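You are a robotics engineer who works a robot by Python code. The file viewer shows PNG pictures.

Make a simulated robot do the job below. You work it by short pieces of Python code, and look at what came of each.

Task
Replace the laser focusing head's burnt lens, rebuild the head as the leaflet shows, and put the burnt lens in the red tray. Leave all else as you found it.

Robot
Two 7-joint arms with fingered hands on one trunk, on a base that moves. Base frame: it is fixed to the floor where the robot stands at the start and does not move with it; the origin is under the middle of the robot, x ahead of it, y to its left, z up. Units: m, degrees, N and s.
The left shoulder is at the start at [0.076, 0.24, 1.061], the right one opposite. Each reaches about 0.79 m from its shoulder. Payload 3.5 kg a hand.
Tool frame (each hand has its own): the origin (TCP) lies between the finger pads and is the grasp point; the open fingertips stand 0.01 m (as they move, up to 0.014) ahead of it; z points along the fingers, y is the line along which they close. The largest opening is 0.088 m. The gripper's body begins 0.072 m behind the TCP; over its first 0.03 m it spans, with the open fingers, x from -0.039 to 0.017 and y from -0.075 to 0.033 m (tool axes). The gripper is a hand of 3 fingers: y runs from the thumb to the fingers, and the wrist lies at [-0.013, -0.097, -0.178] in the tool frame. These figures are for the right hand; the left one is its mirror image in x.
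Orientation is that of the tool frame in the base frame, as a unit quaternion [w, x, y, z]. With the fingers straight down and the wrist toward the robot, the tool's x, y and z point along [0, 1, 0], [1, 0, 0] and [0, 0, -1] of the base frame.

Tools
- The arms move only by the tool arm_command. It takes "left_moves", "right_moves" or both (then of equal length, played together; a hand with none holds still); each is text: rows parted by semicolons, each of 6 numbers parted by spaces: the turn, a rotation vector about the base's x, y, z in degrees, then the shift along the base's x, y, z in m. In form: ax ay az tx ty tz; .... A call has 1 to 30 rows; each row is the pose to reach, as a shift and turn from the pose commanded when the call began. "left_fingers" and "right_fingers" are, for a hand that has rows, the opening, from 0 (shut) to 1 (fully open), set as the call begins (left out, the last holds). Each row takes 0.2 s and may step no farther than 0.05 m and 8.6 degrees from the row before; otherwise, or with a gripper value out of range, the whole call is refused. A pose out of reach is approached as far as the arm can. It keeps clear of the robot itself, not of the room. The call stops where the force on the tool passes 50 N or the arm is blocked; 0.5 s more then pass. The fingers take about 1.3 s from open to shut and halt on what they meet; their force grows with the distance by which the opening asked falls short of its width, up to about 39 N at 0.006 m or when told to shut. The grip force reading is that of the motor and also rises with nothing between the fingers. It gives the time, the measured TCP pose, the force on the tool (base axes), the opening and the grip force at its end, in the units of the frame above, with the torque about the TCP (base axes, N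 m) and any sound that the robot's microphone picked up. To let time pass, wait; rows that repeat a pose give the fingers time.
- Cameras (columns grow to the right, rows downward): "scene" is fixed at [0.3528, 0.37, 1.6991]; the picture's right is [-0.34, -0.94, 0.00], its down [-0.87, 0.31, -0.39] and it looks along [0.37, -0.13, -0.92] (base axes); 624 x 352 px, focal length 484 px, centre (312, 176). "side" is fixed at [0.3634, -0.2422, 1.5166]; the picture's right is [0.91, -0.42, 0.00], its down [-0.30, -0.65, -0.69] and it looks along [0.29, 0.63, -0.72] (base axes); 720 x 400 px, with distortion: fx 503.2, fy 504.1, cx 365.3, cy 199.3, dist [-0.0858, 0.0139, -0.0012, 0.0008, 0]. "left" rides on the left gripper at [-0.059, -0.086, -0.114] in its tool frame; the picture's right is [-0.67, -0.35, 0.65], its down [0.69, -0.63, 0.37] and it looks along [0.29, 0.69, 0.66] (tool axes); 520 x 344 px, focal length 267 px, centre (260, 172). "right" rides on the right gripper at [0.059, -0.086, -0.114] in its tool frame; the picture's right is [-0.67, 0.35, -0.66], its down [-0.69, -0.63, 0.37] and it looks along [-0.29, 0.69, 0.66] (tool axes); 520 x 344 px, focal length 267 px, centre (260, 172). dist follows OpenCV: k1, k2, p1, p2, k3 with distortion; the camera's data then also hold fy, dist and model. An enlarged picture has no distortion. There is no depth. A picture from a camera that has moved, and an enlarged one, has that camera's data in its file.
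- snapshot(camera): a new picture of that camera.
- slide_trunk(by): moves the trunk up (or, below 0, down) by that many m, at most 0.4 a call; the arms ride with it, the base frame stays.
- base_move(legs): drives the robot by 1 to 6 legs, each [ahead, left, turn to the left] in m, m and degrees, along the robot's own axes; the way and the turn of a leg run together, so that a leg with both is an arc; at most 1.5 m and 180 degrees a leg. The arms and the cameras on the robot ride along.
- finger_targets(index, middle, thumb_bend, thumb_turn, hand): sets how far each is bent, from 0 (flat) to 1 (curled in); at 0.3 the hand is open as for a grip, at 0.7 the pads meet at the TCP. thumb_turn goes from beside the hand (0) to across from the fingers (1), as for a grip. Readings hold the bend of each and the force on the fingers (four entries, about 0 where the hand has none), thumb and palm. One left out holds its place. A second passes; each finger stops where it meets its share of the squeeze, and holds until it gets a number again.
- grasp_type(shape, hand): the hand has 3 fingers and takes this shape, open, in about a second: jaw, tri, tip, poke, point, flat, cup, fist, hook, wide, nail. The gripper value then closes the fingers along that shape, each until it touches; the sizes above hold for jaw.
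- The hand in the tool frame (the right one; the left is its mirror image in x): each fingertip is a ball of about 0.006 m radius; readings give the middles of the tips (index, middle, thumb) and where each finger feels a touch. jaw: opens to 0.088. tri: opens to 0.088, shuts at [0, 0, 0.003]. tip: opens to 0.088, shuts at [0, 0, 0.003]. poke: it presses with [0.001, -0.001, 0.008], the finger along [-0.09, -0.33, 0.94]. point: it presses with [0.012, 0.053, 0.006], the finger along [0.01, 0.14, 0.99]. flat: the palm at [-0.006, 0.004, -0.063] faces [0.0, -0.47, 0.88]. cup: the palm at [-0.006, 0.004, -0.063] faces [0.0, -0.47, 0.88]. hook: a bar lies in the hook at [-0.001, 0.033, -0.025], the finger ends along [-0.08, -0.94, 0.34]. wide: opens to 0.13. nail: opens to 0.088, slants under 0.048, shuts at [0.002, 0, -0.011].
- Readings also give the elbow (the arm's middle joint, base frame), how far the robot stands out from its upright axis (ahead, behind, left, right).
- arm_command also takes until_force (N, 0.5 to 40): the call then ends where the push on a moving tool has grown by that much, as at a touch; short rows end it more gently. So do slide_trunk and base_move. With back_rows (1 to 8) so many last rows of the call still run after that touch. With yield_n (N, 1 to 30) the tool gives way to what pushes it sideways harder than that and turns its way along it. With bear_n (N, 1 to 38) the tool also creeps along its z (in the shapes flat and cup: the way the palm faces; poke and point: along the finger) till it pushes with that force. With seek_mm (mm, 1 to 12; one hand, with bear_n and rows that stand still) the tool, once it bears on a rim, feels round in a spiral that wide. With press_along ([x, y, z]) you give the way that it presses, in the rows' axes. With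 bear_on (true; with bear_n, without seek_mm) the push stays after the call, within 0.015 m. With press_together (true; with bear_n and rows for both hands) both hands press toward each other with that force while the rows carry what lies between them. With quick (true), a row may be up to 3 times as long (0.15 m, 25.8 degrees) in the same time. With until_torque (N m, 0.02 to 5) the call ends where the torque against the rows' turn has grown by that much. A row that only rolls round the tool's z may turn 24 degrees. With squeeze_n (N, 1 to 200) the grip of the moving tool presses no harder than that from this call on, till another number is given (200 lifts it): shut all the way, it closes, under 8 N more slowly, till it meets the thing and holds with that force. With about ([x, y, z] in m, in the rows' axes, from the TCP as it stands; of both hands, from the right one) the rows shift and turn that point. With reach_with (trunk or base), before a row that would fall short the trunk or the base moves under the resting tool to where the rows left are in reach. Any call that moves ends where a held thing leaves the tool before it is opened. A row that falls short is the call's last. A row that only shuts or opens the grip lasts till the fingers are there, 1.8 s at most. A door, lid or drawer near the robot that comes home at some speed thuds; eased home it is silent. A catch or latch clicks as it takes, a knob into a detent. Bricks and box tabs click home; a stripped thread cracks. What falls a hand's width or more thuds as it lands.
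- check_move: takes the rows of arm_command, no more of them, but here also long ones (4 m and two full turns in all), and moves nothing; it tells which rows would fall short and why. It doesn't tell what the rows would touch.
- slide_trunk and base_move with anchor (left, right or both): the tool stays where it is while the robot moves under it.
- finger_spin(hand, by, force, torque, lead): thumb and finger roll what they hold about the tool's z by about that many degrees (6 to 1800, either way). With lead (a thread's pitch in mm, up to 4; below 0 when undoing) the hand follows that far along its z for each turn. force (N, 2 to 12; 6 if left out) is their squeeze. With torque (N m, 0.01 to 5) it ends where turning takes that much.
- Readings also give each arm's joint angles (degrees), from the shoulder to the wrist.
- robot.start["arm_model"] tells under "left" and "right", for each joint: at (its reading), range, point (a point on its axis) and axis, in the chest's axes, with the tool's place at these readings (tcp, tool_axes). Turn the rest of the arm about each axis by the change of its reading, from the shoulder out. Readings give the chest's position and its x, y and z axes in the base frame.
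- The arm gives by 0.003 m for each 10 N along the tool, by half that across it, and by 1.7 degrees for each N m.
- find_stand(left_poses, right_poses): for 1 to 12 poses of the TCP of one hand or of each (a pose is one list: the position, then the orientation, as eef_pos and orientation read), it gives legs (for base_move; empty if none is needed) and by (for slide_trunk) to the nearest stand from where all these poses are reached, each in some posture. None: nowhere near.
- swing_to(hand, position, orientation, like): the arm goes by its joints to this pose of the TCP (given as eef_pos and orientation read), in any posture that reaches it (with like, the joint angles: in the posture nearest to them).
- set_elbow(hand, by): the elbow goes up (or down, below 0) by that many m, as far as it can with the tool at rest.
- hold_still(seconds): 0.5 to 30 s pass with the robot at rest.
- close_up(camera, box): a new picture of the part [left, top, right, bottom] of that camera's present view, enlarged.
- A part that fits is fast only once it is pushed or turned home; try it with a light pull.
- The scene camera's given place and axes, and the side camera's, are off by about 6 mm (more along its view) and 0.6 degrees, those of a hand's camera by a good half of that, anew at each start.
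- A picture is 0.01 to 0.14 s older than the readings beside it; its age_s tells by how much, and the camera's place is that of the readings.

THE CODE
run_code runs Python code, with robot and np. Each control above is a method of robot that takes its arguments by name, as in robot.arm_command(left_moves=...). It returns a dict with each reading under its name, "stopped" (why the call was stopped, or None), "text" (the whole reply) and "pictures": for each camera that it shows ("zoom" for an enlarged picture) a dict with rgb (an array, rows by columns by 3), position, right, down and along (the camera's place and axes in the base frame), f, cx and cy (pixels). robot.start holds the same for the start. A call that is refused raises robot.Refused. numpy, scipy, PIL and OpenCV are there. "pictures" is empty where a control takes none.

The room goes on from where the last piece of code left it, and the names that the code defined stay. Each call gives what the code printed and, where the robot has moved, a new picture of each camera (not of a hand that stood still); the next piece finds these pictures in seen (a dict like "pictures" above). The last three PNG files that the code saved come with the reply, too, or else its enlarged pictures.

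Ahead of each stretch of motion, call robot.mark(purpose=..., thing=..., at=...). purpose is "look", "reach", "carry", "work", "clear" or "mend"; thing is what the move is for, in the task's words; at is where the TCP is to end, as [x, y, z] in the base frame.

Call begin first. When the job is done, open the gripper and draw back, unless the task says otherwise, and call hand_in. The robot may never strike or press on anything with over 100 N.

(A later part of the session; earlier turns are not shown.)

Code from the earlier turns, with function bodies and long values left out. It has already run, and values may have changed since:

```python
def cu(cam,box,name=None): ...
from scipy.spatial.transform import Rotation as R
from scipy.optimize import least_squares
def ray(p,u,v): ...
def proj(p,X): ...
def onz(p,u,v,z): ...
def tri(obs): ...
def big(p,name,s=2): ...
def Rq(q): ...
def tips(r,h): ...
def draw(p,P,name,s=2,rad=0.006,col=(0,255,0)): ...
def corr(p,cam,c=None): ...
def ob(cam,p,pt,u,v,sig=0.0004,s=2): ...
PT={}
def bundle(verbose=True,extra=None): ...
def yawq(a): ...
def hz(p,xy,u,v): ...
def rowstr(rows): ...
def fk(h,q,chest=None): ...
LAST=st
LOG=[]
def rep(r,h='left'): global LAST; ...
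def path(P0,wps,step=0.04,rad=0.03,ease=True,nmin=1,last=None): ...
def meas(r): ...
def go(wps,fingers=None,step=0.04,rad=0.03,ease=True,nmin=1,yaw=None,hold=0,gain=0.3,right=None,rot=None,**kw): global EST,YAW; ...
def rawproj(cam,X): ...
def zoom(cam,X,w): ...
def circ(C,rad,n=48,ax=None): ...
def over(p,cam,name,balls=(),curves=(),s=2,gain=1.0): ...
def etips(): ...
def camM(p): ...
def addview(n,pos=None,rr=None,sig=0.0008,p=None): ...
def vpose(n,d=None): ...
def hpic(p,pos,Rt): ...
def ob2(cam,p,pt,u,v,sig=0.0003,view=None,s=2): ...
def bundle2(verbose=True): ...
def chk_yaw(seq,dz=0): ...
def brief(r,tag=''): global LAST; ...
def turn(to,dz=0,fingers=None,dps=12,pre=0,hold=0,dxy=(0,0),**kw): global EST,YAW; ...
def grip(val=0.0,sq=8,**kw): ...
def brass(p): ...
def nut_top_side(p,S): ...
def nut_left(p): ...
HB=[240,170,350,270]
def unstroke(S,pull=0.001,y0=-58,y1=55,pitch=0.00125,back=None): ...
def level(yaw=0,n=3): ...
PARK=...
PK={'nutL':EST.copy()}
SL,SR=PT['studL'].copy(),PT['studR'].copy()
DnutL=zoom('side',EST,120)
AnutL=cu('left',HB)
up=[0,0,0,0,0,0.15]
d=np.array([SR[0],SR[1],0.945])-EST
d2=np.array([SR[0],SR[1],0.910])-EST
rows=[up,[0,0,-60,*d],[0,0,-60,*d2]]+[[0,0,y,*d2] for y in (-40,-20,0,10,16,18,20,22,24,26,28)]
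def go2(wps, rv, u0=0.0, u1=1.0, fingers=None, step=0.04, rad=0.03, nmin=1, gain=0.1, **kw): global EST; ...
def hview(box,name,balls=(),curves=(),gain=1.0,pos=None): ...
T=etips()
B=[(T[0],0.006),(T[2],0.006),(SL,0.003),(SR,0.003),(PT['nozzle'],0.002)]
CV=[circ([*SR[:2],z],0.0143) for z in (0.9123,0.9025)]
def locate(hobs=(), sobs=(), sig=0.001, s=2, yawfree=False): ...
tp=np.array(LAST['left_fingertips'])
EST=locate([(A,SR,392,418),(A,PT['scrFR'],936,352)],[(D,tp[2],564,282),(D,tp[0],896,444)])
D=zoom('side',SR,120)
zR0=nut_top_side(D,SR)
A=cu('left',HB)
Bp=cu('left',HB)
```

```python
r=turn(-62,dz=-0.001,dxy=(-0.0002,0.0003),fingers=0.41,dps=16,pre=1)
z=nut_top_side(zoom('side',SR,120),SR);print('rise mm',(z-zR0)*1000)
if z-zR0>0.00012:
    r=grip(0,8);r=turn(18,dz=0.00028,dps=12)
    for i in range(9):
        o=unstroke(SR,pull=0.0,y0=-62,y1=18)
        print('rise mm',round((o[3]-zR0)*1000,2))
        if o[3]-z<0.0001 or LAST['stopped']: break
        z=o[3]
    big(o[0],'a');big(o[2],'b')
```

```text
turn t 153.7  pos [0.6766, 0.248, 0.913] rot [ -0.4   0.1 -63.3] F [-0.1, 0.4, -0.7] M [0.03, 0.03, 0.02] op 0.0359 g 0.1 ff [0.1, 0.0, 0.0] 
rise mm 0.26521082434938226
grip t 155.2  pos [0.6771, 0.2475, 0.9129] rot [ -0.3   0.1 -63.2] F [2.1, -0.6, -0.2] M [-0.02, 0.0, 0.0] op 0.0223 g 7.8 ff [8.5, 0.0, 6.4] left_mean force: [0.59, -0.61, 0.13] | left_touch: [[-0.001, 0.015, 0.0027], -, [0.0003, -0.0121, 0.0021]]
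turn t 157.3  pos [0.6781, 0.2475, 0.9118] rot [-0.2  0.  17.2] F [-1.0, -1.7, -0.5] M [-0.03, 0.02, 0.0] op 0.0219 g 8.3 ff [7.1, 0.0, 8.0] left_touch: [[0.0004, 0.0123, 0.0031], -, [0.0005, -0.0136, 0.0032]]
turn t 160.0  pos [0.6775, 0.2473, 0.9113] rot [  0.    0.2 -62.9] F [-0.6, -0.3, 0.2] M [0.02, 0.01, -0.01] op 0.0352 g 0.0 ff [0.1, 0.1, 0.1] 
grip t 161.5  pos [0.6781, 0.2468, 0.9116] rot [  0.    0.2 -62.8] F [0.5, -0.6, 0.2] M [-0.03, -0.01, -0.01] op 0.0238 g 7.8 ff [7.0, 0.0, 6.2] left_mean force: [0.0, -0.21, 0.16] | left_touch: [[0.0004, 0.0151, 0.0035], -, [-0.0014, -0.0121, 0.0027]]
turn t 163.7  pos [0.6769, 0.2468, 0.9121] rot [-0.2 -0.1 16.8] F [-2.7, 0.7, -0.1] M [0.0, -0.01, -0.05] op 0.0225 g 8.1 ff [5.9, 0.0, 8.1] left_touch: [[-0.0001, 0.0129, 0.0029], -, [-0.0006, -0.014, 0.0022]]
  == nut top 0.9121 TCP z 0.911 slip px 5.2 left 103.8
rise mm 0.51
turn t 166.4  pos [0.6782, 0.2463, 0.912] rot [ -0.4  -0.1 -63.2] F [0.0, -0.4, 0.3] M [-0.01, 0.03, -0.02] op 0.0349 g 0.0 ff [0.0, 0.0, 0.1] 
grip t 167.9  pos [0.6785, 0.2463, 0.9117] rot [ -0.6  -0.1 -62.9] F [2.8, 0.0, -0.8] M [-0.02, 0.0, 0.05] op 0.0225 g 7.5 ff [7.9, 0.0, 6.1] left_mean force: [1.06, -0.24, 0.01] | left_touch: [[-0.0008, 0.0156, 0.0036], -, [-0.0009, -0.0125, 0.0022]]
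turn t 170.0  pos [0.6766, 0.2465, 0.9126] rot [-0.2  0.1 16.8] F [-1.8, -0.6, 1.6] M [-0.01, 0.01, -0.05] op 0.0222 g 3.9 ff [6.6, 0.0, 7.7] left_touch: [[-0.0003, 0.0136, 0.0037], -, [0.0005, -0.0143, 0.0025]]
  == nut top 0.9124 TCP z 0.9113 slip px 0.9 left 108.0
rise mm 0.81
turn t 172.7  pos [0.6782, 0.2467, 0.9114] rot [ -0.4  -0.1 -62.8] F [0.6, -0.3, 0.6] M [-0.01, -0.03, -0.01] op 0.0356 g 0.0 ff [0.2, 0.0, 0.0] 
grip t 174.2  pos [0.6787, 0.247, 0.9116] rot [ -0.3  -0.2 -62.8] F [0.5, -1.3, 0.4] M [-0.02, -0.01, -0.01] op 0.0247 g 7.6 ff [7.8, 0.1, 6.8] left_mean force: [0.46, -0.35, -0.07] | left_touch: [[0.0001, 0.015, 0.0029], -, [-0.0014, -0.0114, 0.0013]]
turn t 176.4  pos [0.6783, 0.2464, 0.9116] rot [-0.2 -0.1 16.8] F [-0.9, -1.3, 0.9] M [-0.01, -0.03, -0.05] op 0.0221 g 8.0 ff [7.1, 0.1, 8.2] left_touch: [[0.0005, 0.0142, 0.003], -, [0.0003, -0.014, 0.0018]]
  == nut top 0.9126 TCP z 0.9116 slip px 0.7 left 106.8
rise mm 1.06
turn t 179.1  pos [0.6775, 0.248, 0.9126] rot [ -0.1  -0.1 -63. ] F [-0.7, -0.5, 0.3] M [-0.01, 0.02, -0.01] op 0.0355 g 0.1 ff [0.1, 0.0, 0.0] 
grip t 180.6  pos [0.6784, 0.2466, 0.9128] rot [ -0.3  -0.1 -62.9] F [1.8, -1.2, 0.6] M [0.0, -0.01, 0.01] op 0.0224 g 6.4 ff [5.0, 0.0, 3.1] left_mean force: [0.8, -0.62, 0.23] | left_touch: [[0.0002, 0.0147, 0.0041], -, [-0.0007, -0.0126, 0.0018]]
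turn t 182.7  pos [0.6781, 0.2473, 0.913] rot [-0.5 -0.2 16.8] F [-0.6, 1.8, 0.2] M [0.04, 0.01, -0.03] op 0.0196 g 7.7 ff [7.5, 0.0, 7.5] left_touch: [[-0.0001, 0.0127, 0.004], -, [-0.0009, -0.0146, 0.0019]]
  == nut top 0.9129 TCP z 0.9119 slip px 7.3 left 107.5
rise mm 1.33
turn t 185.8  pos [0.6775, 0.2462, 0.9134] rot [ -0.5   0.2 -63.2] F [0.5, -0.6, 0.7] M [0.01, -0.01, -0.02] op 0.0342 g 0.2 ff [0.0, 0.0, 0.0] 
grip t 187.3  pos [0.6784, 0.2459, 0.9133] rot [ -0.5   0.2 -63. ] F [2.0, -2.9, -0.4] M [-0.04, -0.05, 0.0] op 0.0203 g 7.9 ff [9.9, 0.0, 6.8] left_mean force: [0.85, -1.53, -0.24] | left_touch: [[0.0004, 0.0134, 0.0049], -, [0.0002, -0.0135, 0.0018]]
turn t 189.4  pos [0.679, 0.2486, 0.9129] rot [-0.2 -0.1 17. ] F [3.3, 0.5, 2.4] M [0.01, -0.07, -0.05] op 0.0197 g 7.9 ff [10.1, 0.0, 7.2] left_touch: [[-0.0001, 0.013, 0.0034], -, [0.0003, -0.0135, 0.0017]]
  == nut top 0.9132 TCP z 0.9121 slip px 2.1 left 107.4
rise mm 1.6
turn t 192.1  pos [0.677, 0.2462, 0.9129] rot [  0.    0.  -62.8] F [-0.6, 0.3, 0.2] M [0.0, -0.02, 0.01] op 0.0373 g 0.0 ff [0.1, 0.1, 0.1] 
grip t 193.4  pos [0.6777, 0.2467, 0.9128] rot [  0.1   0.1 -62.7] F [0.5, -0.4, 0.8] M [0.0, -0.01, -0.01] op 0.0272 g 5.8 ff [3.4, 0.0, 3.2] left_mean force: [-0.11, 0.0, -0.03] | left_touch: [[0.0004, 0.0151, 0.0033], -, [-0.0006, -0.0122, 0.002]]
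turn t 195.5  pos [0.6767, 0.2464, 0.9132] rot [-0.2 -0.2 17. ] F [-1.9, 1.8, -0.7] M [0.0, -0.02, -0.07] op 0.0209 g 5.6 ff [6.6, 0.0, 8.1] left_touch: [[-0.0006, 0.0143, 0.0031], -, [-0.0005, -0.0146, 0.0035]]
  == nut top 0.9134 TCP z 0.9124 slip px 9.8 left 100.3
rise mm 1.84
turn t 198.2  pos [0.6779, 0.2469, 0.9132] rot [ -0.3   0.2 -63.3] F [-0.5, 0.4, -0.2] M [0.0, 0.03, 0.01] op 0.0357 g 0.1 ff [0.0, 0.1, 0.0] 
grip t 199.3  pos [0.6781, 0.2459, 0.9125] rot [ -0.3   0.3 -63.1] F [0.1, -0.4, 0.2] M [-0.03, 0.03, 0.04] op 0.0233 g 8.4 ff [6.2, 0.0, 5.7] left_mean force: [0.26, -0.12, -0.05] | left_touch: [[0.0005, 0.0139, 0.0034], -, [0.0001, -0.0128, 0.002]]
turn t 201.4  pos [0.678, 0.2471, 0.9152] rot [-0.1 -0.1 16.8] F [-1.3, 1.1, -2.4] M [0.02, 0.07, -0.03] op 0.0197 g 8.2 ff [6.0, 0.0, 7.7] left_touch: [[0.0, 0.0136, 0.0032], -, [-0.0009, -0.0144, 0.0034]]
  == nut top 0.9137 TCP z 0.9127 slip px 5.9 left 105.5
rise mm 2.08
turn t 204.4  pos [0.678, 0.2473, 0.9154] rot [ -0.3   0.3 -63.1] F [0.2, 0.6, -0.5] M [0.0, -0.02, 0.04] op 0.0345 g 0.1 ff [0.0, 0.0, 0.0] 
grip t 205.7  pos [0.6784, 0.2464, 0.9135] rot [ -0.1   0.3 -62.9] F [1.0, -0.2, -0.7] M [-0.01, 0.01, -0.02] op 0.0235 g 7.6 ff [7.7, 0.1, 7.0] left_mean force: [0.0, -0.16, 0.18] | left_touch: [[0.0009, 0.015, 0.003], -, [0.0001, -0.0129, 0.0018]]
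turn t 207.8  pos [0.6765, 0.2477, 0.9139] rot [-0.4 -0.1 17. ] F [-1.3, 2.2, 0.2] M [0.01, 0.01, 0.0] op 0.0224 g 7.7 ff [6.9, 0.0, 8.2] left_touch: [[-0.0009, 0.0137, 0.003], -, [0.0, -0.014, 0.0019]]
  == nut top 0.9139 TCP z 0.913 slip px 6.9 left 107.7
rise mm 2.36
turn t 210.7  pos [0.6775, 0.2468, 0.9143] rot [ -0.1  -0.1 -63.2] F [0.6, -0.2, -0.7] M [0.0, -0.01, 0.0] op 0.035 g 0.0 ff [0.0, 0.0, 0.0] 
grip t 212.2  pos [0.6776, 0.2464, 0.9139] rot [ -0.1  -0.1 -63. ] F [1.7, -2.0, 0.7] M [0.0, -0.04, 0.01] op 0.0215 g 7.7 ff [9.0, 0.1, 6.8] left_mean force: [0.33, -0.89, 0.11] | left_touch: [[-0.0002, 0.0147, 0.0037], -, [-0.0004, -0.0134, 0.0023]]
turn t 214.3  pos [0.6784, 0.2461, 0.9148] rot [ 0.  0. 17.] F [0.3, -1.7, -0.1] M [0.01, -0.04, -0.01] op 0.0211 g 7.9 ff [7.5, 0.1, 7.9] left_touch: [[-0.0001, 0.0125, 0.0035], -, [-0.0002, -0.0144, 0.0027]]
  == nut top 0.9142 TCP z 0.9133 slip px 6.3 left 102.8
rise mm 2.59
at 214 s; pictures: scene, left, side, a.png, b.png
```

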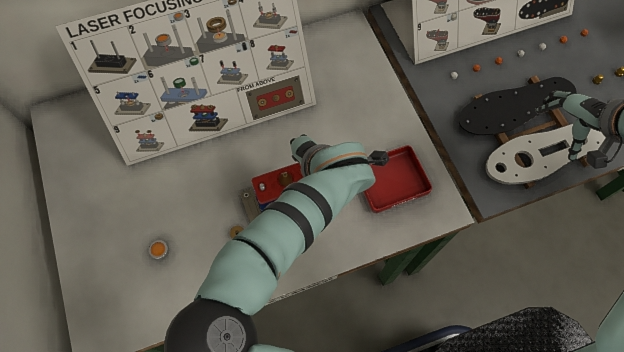

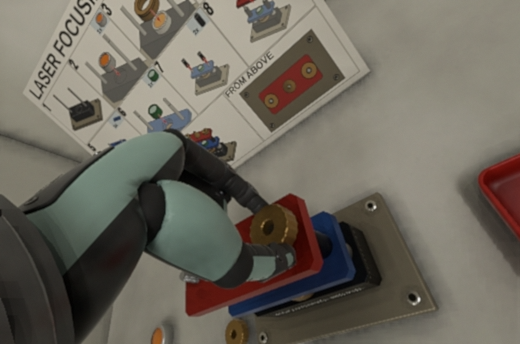

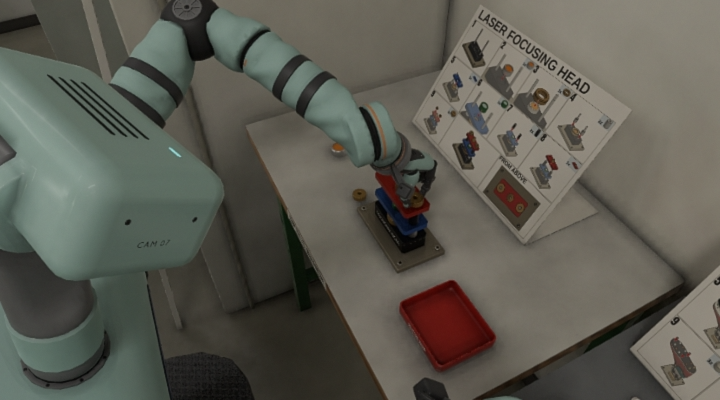

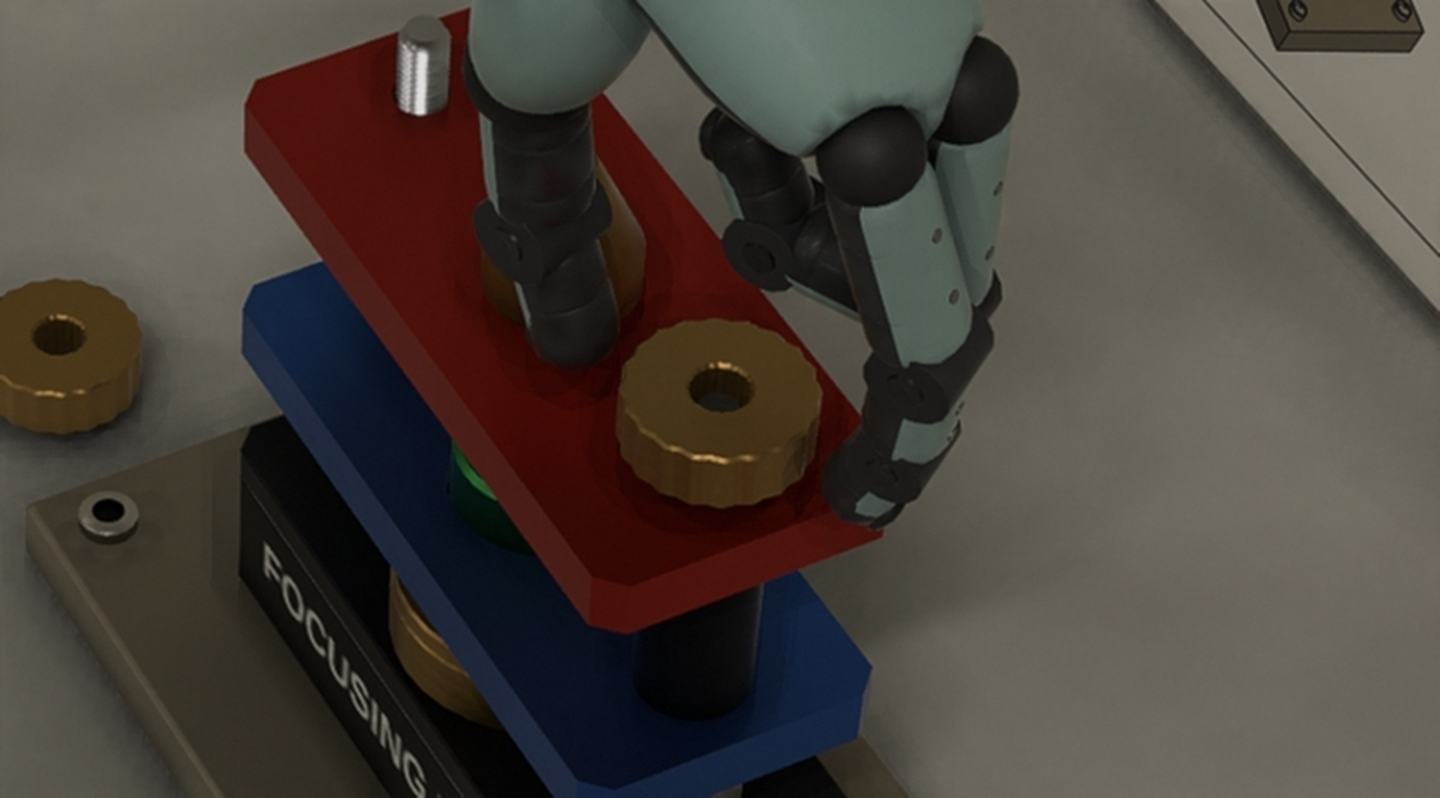

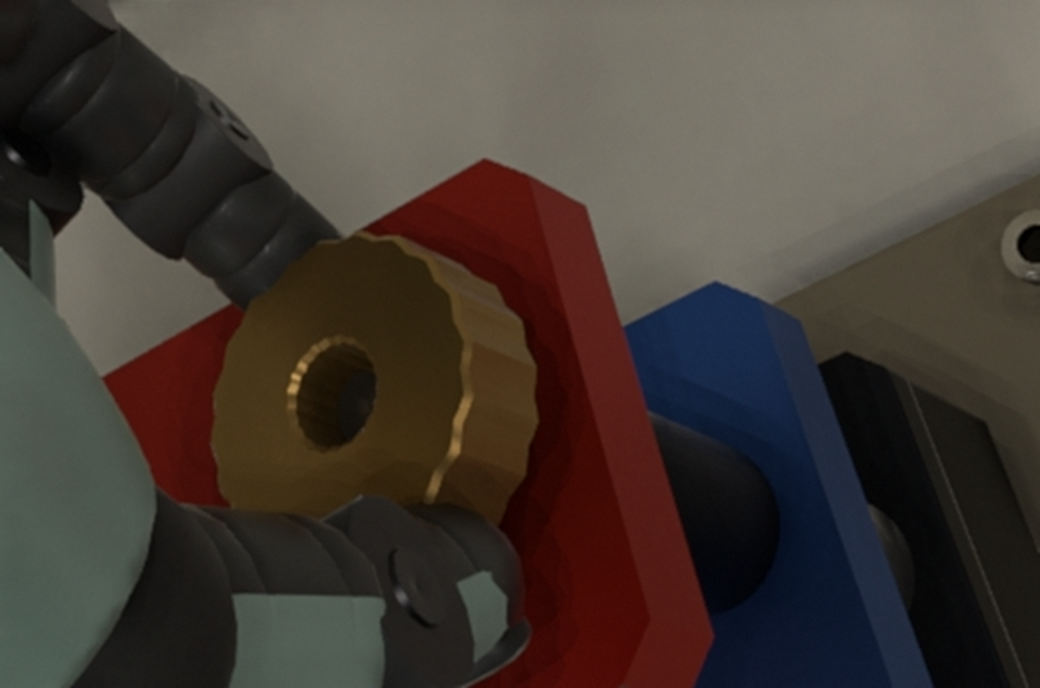

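```python
o=unstroke(SR,pull=0.0,y0=-62,y1=18,back=-0.0007);print('rise',(o[3]-zR0)*1000)
o=unstroke(SR,pull=0.0,y0=-62,y1=18);print('rise',(o[3]-zR0)*1000)
o=unstroke(SR,pull=0.0015,y0=-62,y1=18,back=0);print('rise',(o[3]-zR0)*1000)
big(o[0],'a');big(o[1],'b');big(o[2],'c')
```

```text
turn t 217.0  pos [0.6783, 0.2478, 0.9145] rot [ -0.3  -0.1 -63.3] F [-0.1, 0.4, -0.3] M [0.0, -0.01, 0.01] op 0.0356 g 0.0 ff [0.0, 0.0, 0.0] 
grip t 218.5  pos [0.678, 0.2474, 0.9149] rot [ -0.3  -0.1 -63.2] F [0.6, 0.3, 0.3] M [-0.01, 0.0, 0.01] op 0.0205 g 4.0 ff [6.6, 0.1, 6.2] left_mean force: [0.52, -0.3, -0.03] | left_touch: [[-0.0008, 0.0148, 0.0042], -, [-0.0009, -0.0122, 0.0035]]
turn t 220.6  pos [0.6778, 0.2471, 0.9149] rot [-0.2 -0.1 17. ] F [-2.6, 3.4, 0.1] M [0.01, 0.04, -0.01] op 0.0196 g 8.1 ff [7.2, 0.0, 10.2] left_touch: [[-0.0012, 0.0132, 0.0032], -, [0.0012, -0.0139, 0.0012]]
  == nut top 0.9145 TCP z 0.9128 slip px 3.8 left 105.7
rise 2.8803053404720114
turn t 223.8  pos [0.6789, 0.247, 0.9135] rot [ -0.1   0.3 -63.3] F [0.7, -0.8, 0.0] M [-0.04, -0.01, -0.02] op 0.0339 g 0.0 ff [0.1, 0.0, 0.0] 
grip t 225.1  pos [0.6789, 0.247, 0.9145] rot [ -0.1   0.1 -63. ] F [1.1, -0.9, 0.2] M [-0.02, -0.02, 0.02] op 0.0215 g 7.7 ff [9.4, 0.0, 7.5] left_mean force: [0.39, -0.73, 0.06] | left_touch: [[-0.0003, 0.0135, 0.0039], -, [0.0001, -0.0136, 0.0027]]
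turn t 227.2  pos [0.677, 0.2474, 0.9141] rot [-0.3  0.  16.8] F [0.6, 0.3, 2.5] M [-0.05, -0.04, -0.01] op 0.0222 g 8.1 ff [9.1, 0.0, 8.5] left_touch: [[-0.0003, 0.0124, 0.0025], -, [0.0007, -0.0143, 0.0022]]
  == nut top 0.9147 TCP z 0.9131 slip px -2.0 left 106.7
rise 3.137056808293903
turn t 229.9  pos [0.6781, 0.2473, 0.9138] rot [ -0.2   0.  -63. ] F [0.9, 0.1, 0.2] M [-0.05, 0.05, 0.02] op 0.0355 g 0.0 ff [0.0, 0.0, 0.0] 
grip t 231.4  pos [0.6782, 0.2476, 0.9136] rot [ -0.3   0.1 -62.8] F [0.6, 0.8, 0.1] M [-0.02, 0.0, 0.01] op 0.0238 g 4.5 ff [3.8, 0.1, 3.7] left_mean force: [0.23, -0.01, 0.18] | left_touch: [[-0.0008, 0.0157, 0.0025], -, [-0.0008, -0.0119, 0.0026]]
turn t 233.5  pos [0.6776, 0.2476, 0.914] rot [-0.2  0.  17.1] F [-3.8, 1.1, -1.9] M [0.03, 0.02, -0.02] op 0.0239 g 8.1 ff [5.3, 0.0, 8.5] left_touch: [[-0.0016, 0.0128, 0.003], -, [0.0, -0.0138, 0.0021]]
  == nut top 0.915 TCP z 0.9149 slip px 7.7 left 105.6
rise 3.3978515250625563
at 233 s; pictures: scene, side, a.png, b.png, c.png
```

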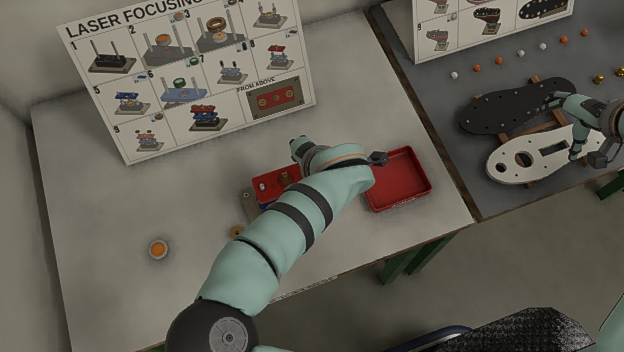

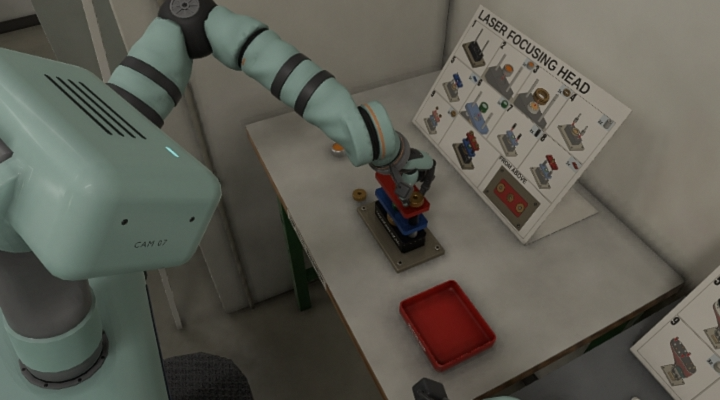

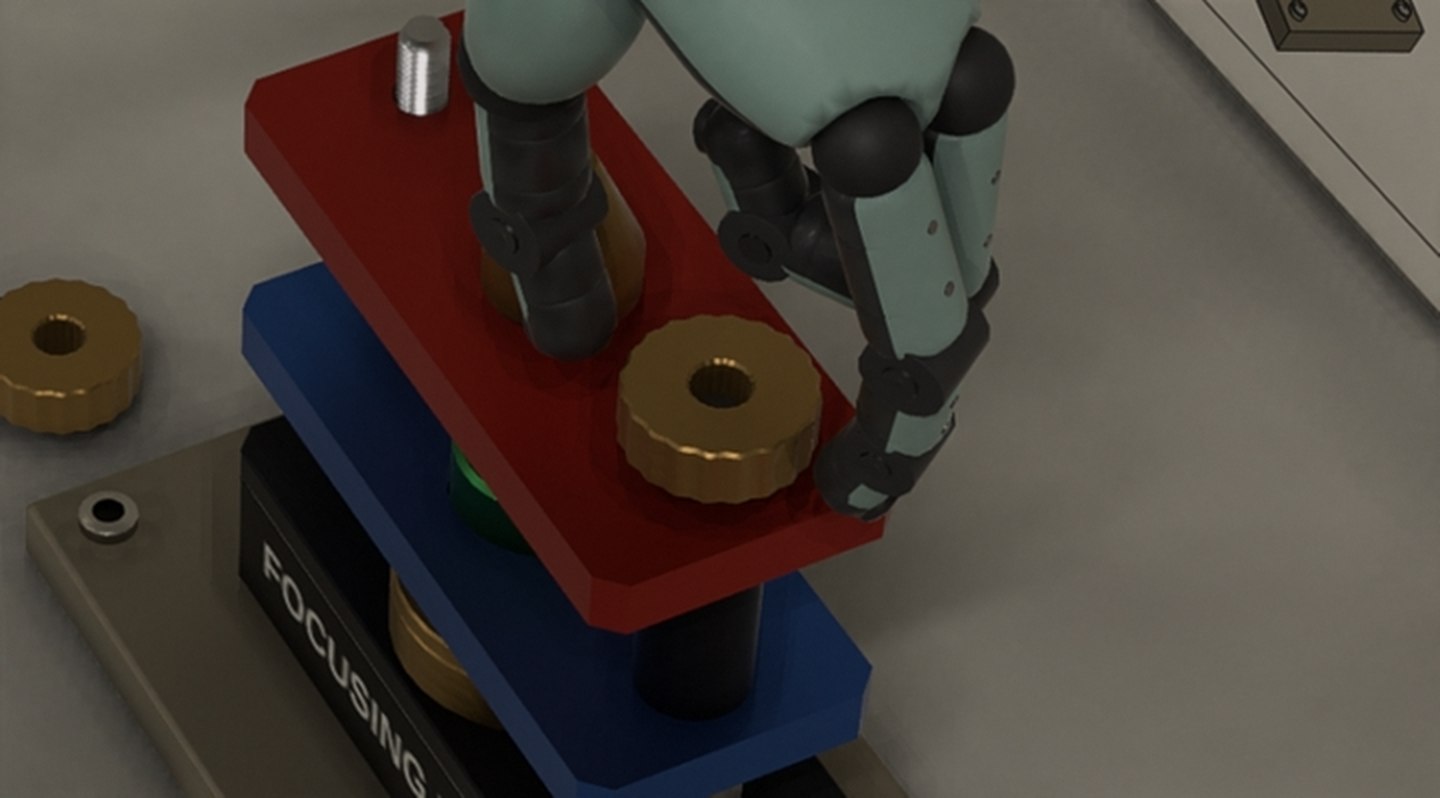

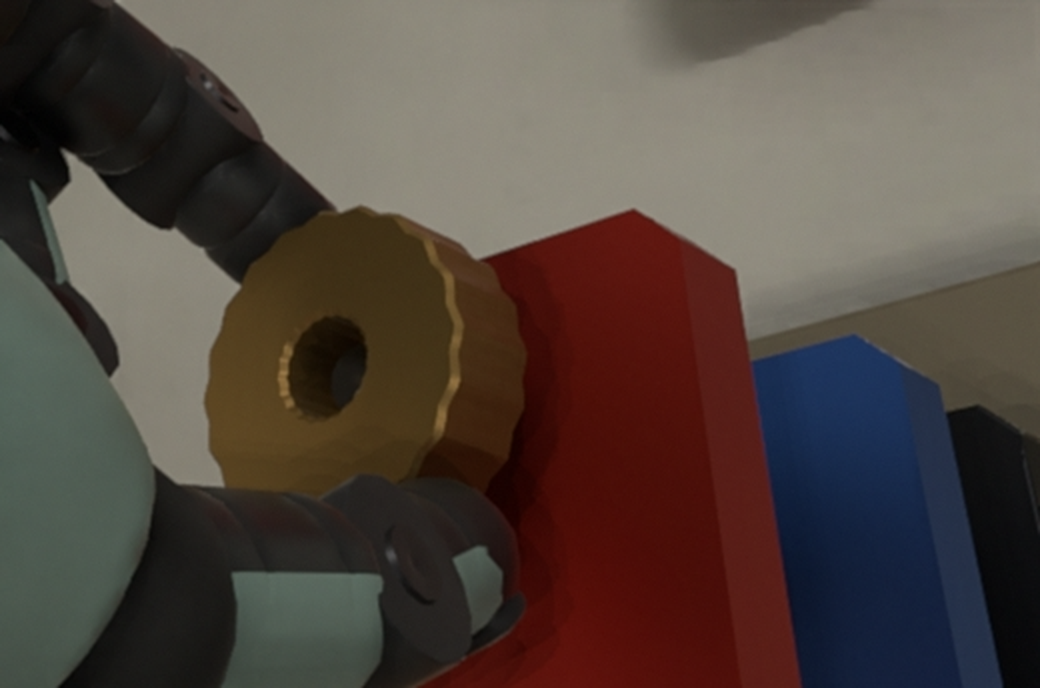

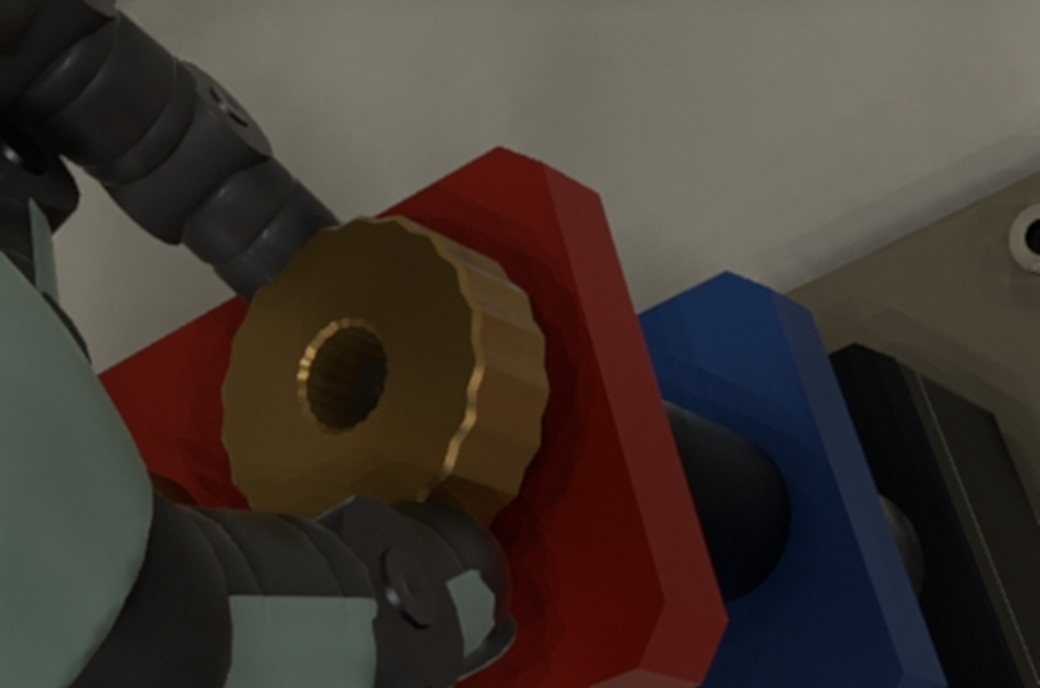

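```python
r=turn(-62,dz=-0.0017,dxy=(0.0001,-0.0007),fingers=0.41,dps=16,pre=1)
D=zoom('side',SR,120);print('rise',(nut_top_side(D,SR)-zR0)*1000)
r=grip(0,8);A=cu('left',HB)
r=turn(18,dz=0.0018,dps=12);Bp=cu('left',HB);print(nut_left(A),nut_left(Bp))
big(zoom('side',SR,120),'a');big(A,'b');big(Bp,'c')
```

```text
turn t 236.4  pos [0.6774, 0.2473, 0.9149] rot [ -0.3  -0.1 -63.2] F [0.6, 0.1, 0.4] M [0.02, 0.01, 0.01] op 0.0369 g 0.1 ff [0.1, 0.0, 0.0] 
rise 3.6468854001033835
grip t 237.5  pos [0.6773, 0.247, 0.9145] rot [ -0.3  -0.1 -63.2] F [-0.5, 0.2, -0.2] M [0.0, 0.02, 0.01] op 0.0245 g 8.1 ff [4.3, 0.0, 4.3] left_mean force: [0.01, 0.12, 0.01] | left_touch: [[-0.0005, 0.0136, 0.0028], -, [-0.0003, -0.013, 0.0024]]
turn t 239.8  pos [0.6777, 0.247, 0.9162] rot [-0.4 -0.1 17. ] F [-0.1, 0.3, -0.8] M [-0.01, -0.01, -0.06] op 0.0228 g 8.2 ff [7.0, 0.1, 7.0] left_touch: [[-0.0001, 0.0145, 0.003], -, [-0.0002, -0.0131, 0.0019]]
98.69456588122569 101.28554986266323
at 240 s; pictures: scene, side, a.png, b.png, c.png
```

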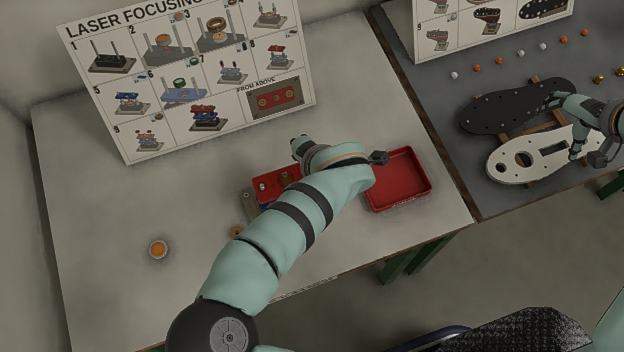

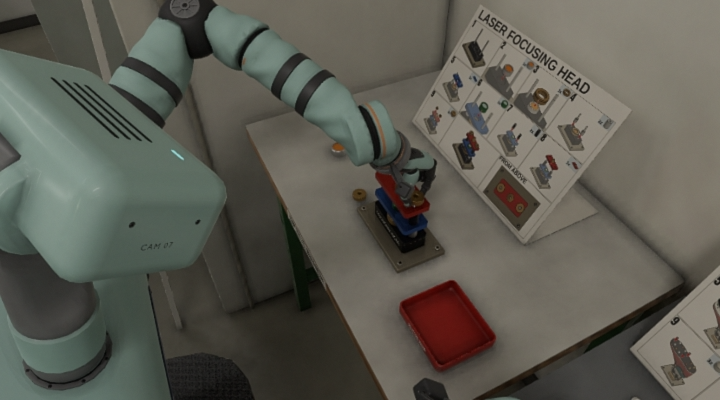

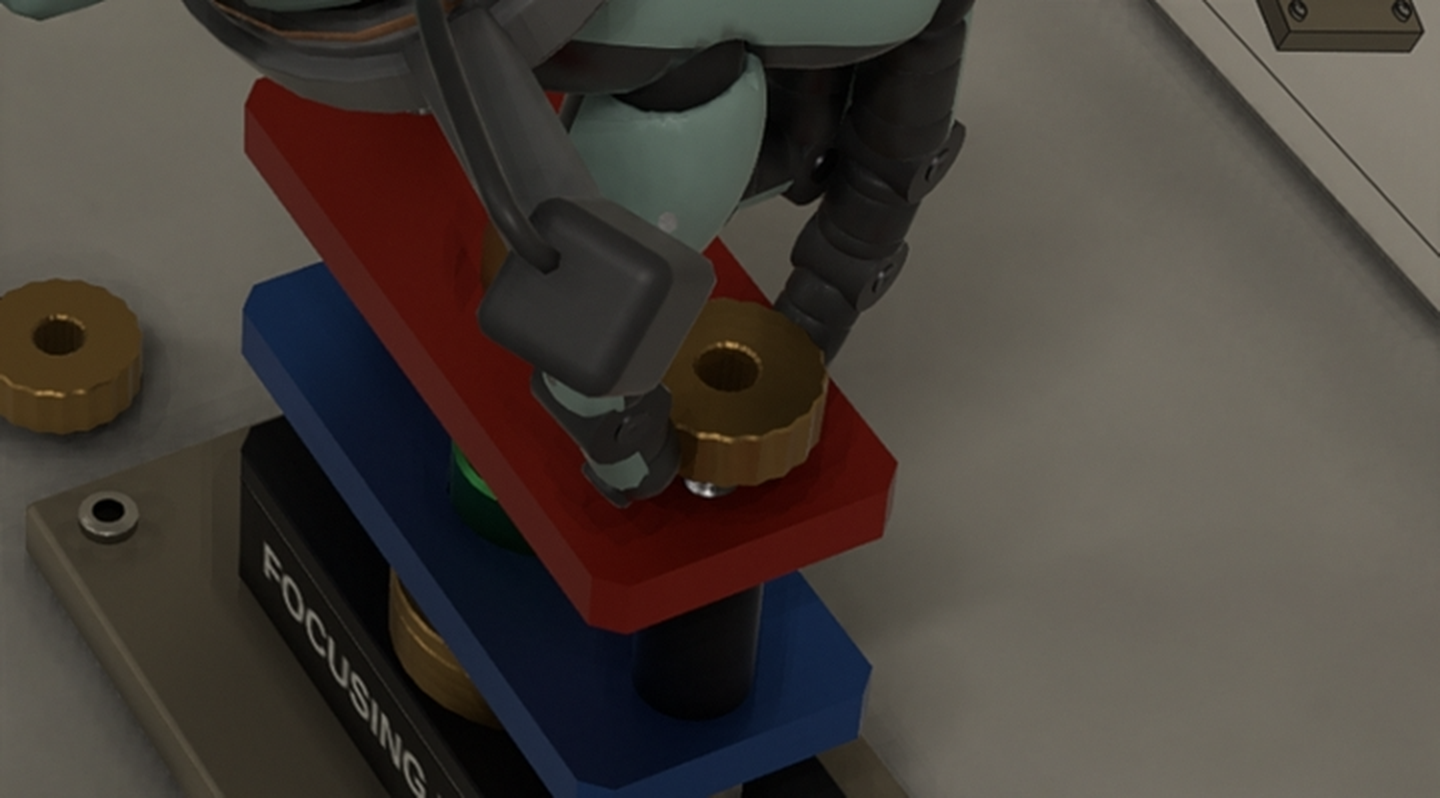

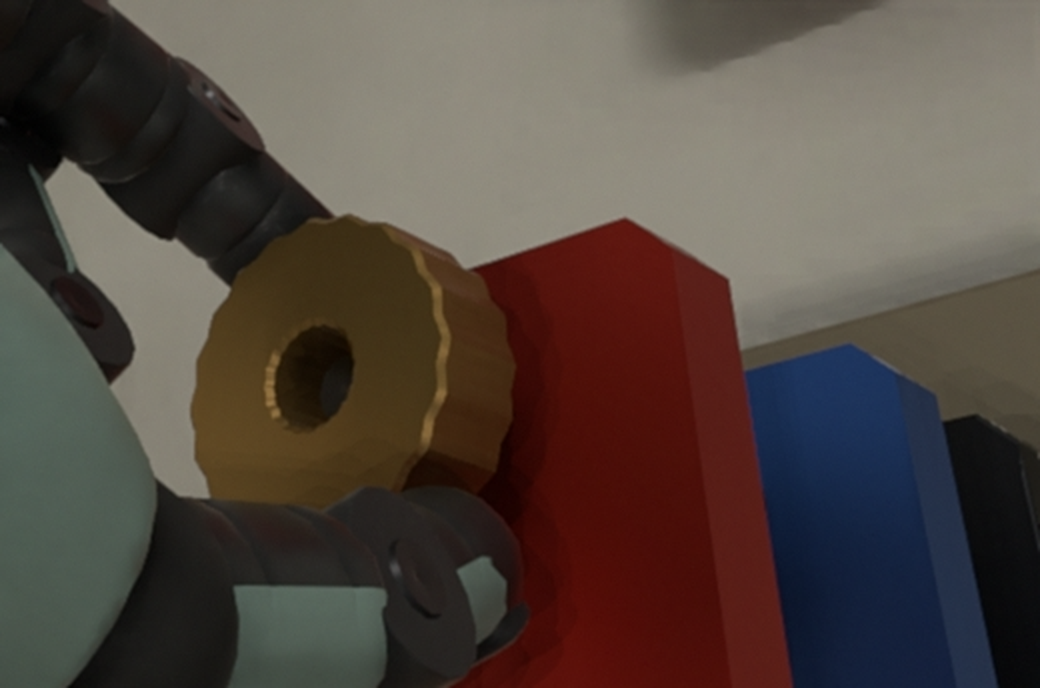

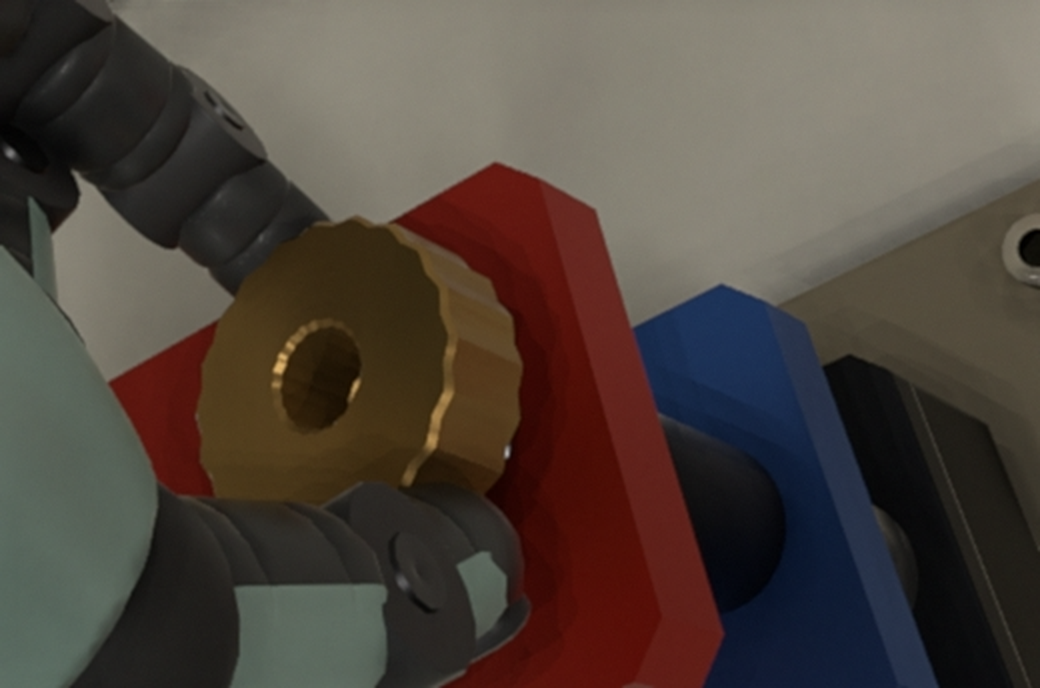

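```python
EST=EST+[0,0.0009,0.001]
robot.mark(purpose='carry',thing='right thumb nut',at=[*PARK['nutR'],0.793])
r=go([EST+[0,0,0.014]],step=0.008,gain=0.1)
r=go2([[*EST[:2],0.955],[*PARK['nutR'],0.955],[*PARK['nutR'],0.799]],level(0,3),u0=0.1,u1=0.8,rad=[0.015,0.05]);YAW=0
r=go([[*EST[:2],0.786]],step=0.0015,ease=False,until_force=2)
A=cu('left',HB);D=zoom('side',EST,120);big(A,'a');big(D,'b')
```

```text
t 241.0 stop: None pos [0.678, 0.2468, 0.9304] rot [-0.4 -0.1 16.8] F [-0.5, -0.7, -0.2] M [0.0, 0.0, -0.02] open 0.0238 grip 7.9 ff [7.0, 0.1, 0.0, 0.0, 6.9, 0.1]
   tips [[-0.0001, 0.0169, 0.0027], [0.0066, -0.0017, -0.05], [0.0002, -0.0163, 0.0025]] elbow [0.4053, 0.4399, 1.2]
   >> left_touch: [[0.0, 0.0135, 0.003], -, [-0.0005, -0.0126, 0.0024]] | left joints allow a turn about the tool's z of: [90.0, 0.0]
   target [0.6781 0.2465 0.93  ] meas-target mm [-0.1  0.3  0.4] EST [0.6781 0.2465 0.93  ]
t 245.0 stop: None pos [0.6454, 0.4473, 0.8008] rot [ 0.1  0.1 24.2] F [-0.4, -0.3, -1.1] M [0.01, -0.02, 0.0] open 0.0241 grip 8.3 ff [6.8, 0.0, 0.1, 0.1, 6.8, 0.1]
   tips [[-0.0011, 0.0171, 0.0028], [0.0066, -0.0017, -0.05], [0.0012, -0.0179, 0.0014]] elbow [0.3516, 0.4995, 1.1732]
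   >> left_touch: [[-0.0011, 0.0141, 0.0025], -, [0.0008, -0.0122, 0.0012]] | left joints allow a turn about the tool's z of: [40.0, -50.0]
   target [0.645 0.447 0.799] meas-target mm [0.4 0.3 1.8] EST [0.645  0.447  0.7992]
t 246.9 stop: stopped in row 7 (left hand): the force on the tool changed by as much as was asked; the commanded pose now lies on the row's line, as far along as the tool got pos [0.6447, 0.4465, 0.7922] rot [ 0.1  0.1 24.2] F [0.7, -0.4, -0.6] M [0.01, -0.02, 0.01] open 0.0219 grip 8.1 ff [6.7, 0.1, 0.0, 0.0, 6.8, 0.0]
   tips [[-0.0011, 0.0171, 0.0028], [0.0066, -0.0017, -0.05], [-0.0004, -0.0178, 0.0016]] elbow [0.3603, 0.4998, 1.1699]
   >> left_touch: [[0.0, 0.0142, 0.0037], -, [-0.0003, -0.0128, 0.0012]] | left joints allow a turn about the tool's z of: [90.0, -50.0] | stopped in row 7 (left hand): the force on the tool changed by as much as was asked; the commanded pose now lies on the row's line, as far along as the tool got
   target [0.645 0.447 0.786] meas-target mm [-0.3 -0.5  6.2] EST [0.645  0.447  0.7922]
at 247 s; pictures: scene, left, side, a.png, b.png
```

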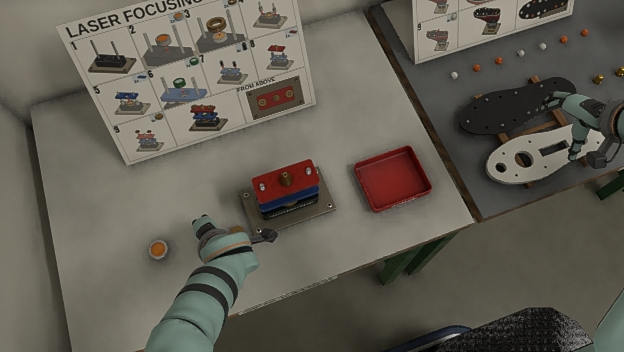

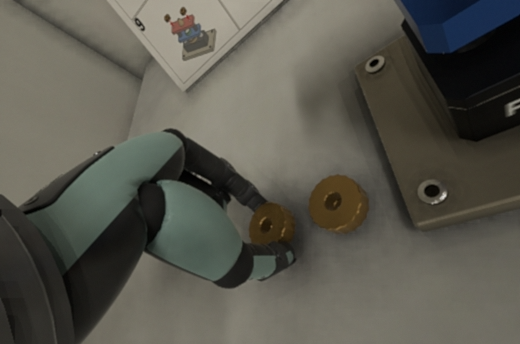

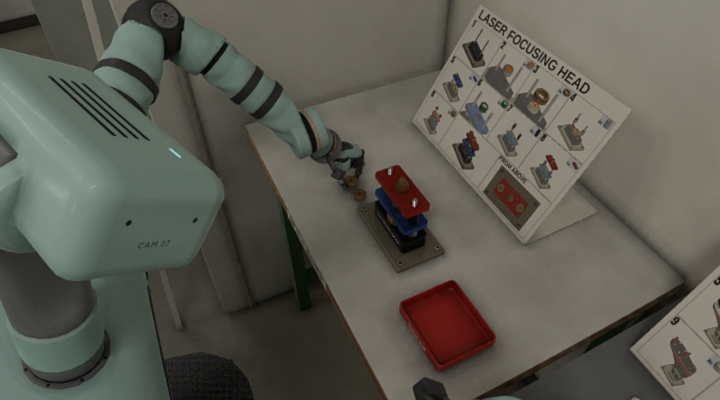

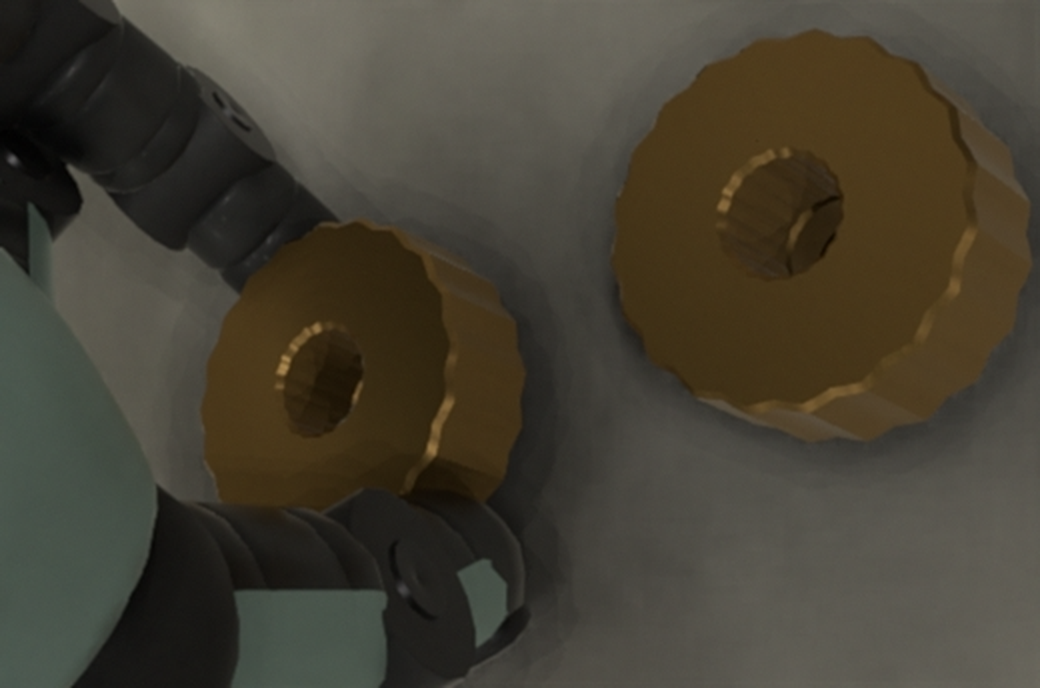

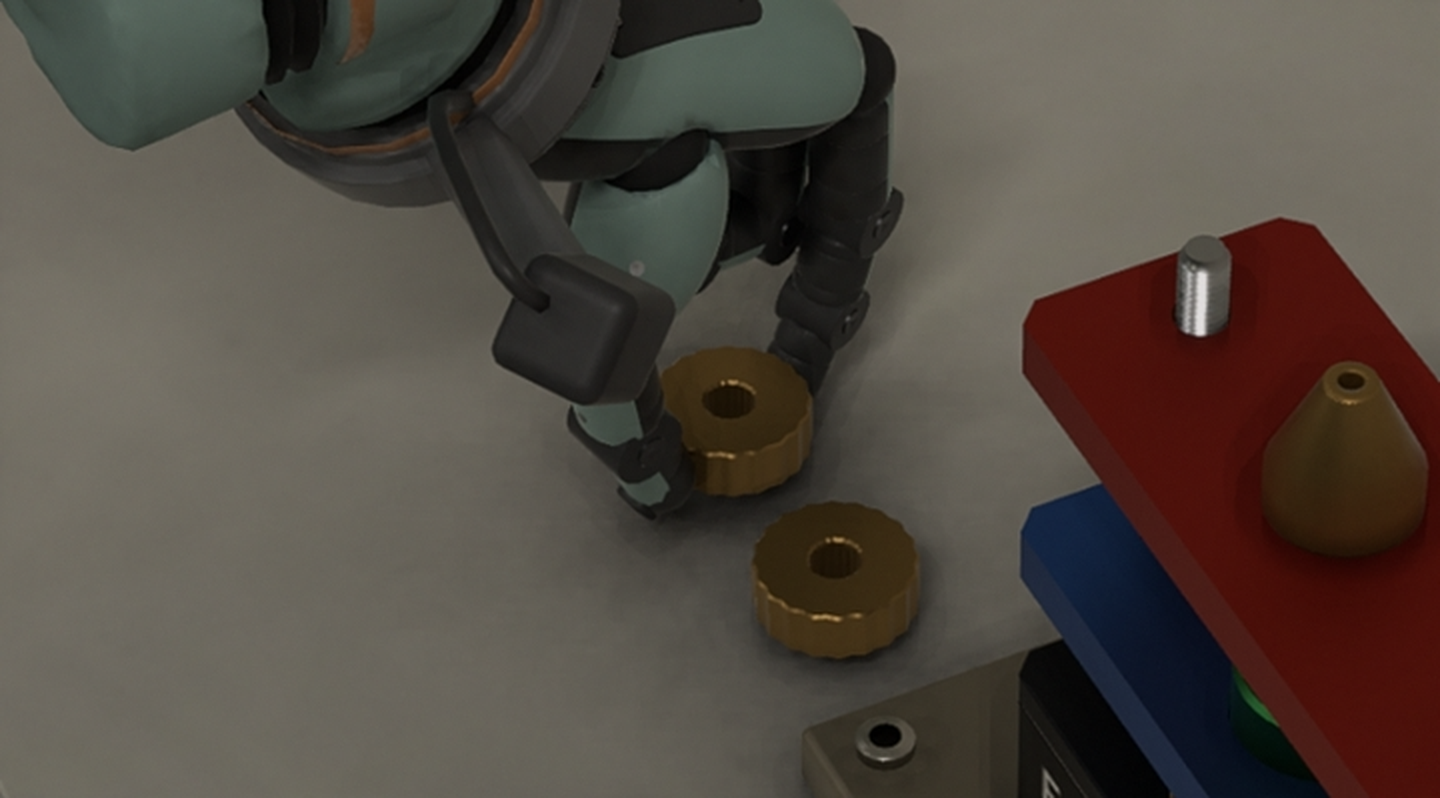

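```python
def level(yaw=0):
    R1=Rq(LOG[-1]['left_orientation']);Rs=[]
    for l in LOG[::-1][:4]:
        Ri=Rq(l['left_orientation'])
        if (Ri*R1.inv()).magnitude()>np.radians(1.0): break
        Rs.append(Ri)
    return (Rq(yawq(yaw))*R.concatenate(Rs).mean().inv()).as_rotvec(degrees=True)
YAW=24.2;PK['nutR']=EST.copy()
robot.mark(purpose='clear',thing='right thumb nut',at=[*EST[:2],0.85])
r=grip(0.46,8)
CEN=(SL+SR)/2;HY=np.degrees(np.arctan2(-(SL-SR)[0],(SL-SR)[1]));print(CEN,HY,np.linalg.norm(SL-SR))
def plate(C,z,yaw,hw=0.025,hl=0.058,ch=0.004):
    P=[(hw-ch,hl),(hw,hl-ch),(hw,-hl+ch),(hw-ch,-hl),(-hw+ch,-hl),(-hw,-hl+ch),(-hw,hl-ch),(-hw+ch,hl)];P.append(P[0])
    return np.array([C[0],C[1],z])+R.from_euler('z',yaw,degrees=True).apply(np.c_[np.array(P),np.zeros(9)])
D=zoom('side',CEN-[0,0,0.04],150);S=zoom('scene',CEN-[0,0,0.04],120)
CV=[plate(CEN,z,HY) for z in (0.8988,0.8888,0.8538,0.8438,0.8218)]
over(D,'side','a',[(SL,0.003),(SR,0.003)],CV,gain=1.4);over(S,'scene','b',[(SL,0.003),(SR,0.003)],CV,gain=1.4);over(D,'side','c',gain=1.6)
```

```text
grip t 248.3  pos [0.6445, 0.4481, 0.7911] rot [ 0.1  0.1 24.2] F [0.1, -0.9, 0.0] M [0.04, -0.02, -0.01] op 0.0394 g 0.1 ff [0.0, 0.0, 0.0] left_mean force: [0.24, 0.03, 0.04]
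[0.6771 0.29   0.911 ] 1.1532235669814404 0.08807703930112022
at 248 s; pictures: scene, left, side, a.png, b.png, c.png
```

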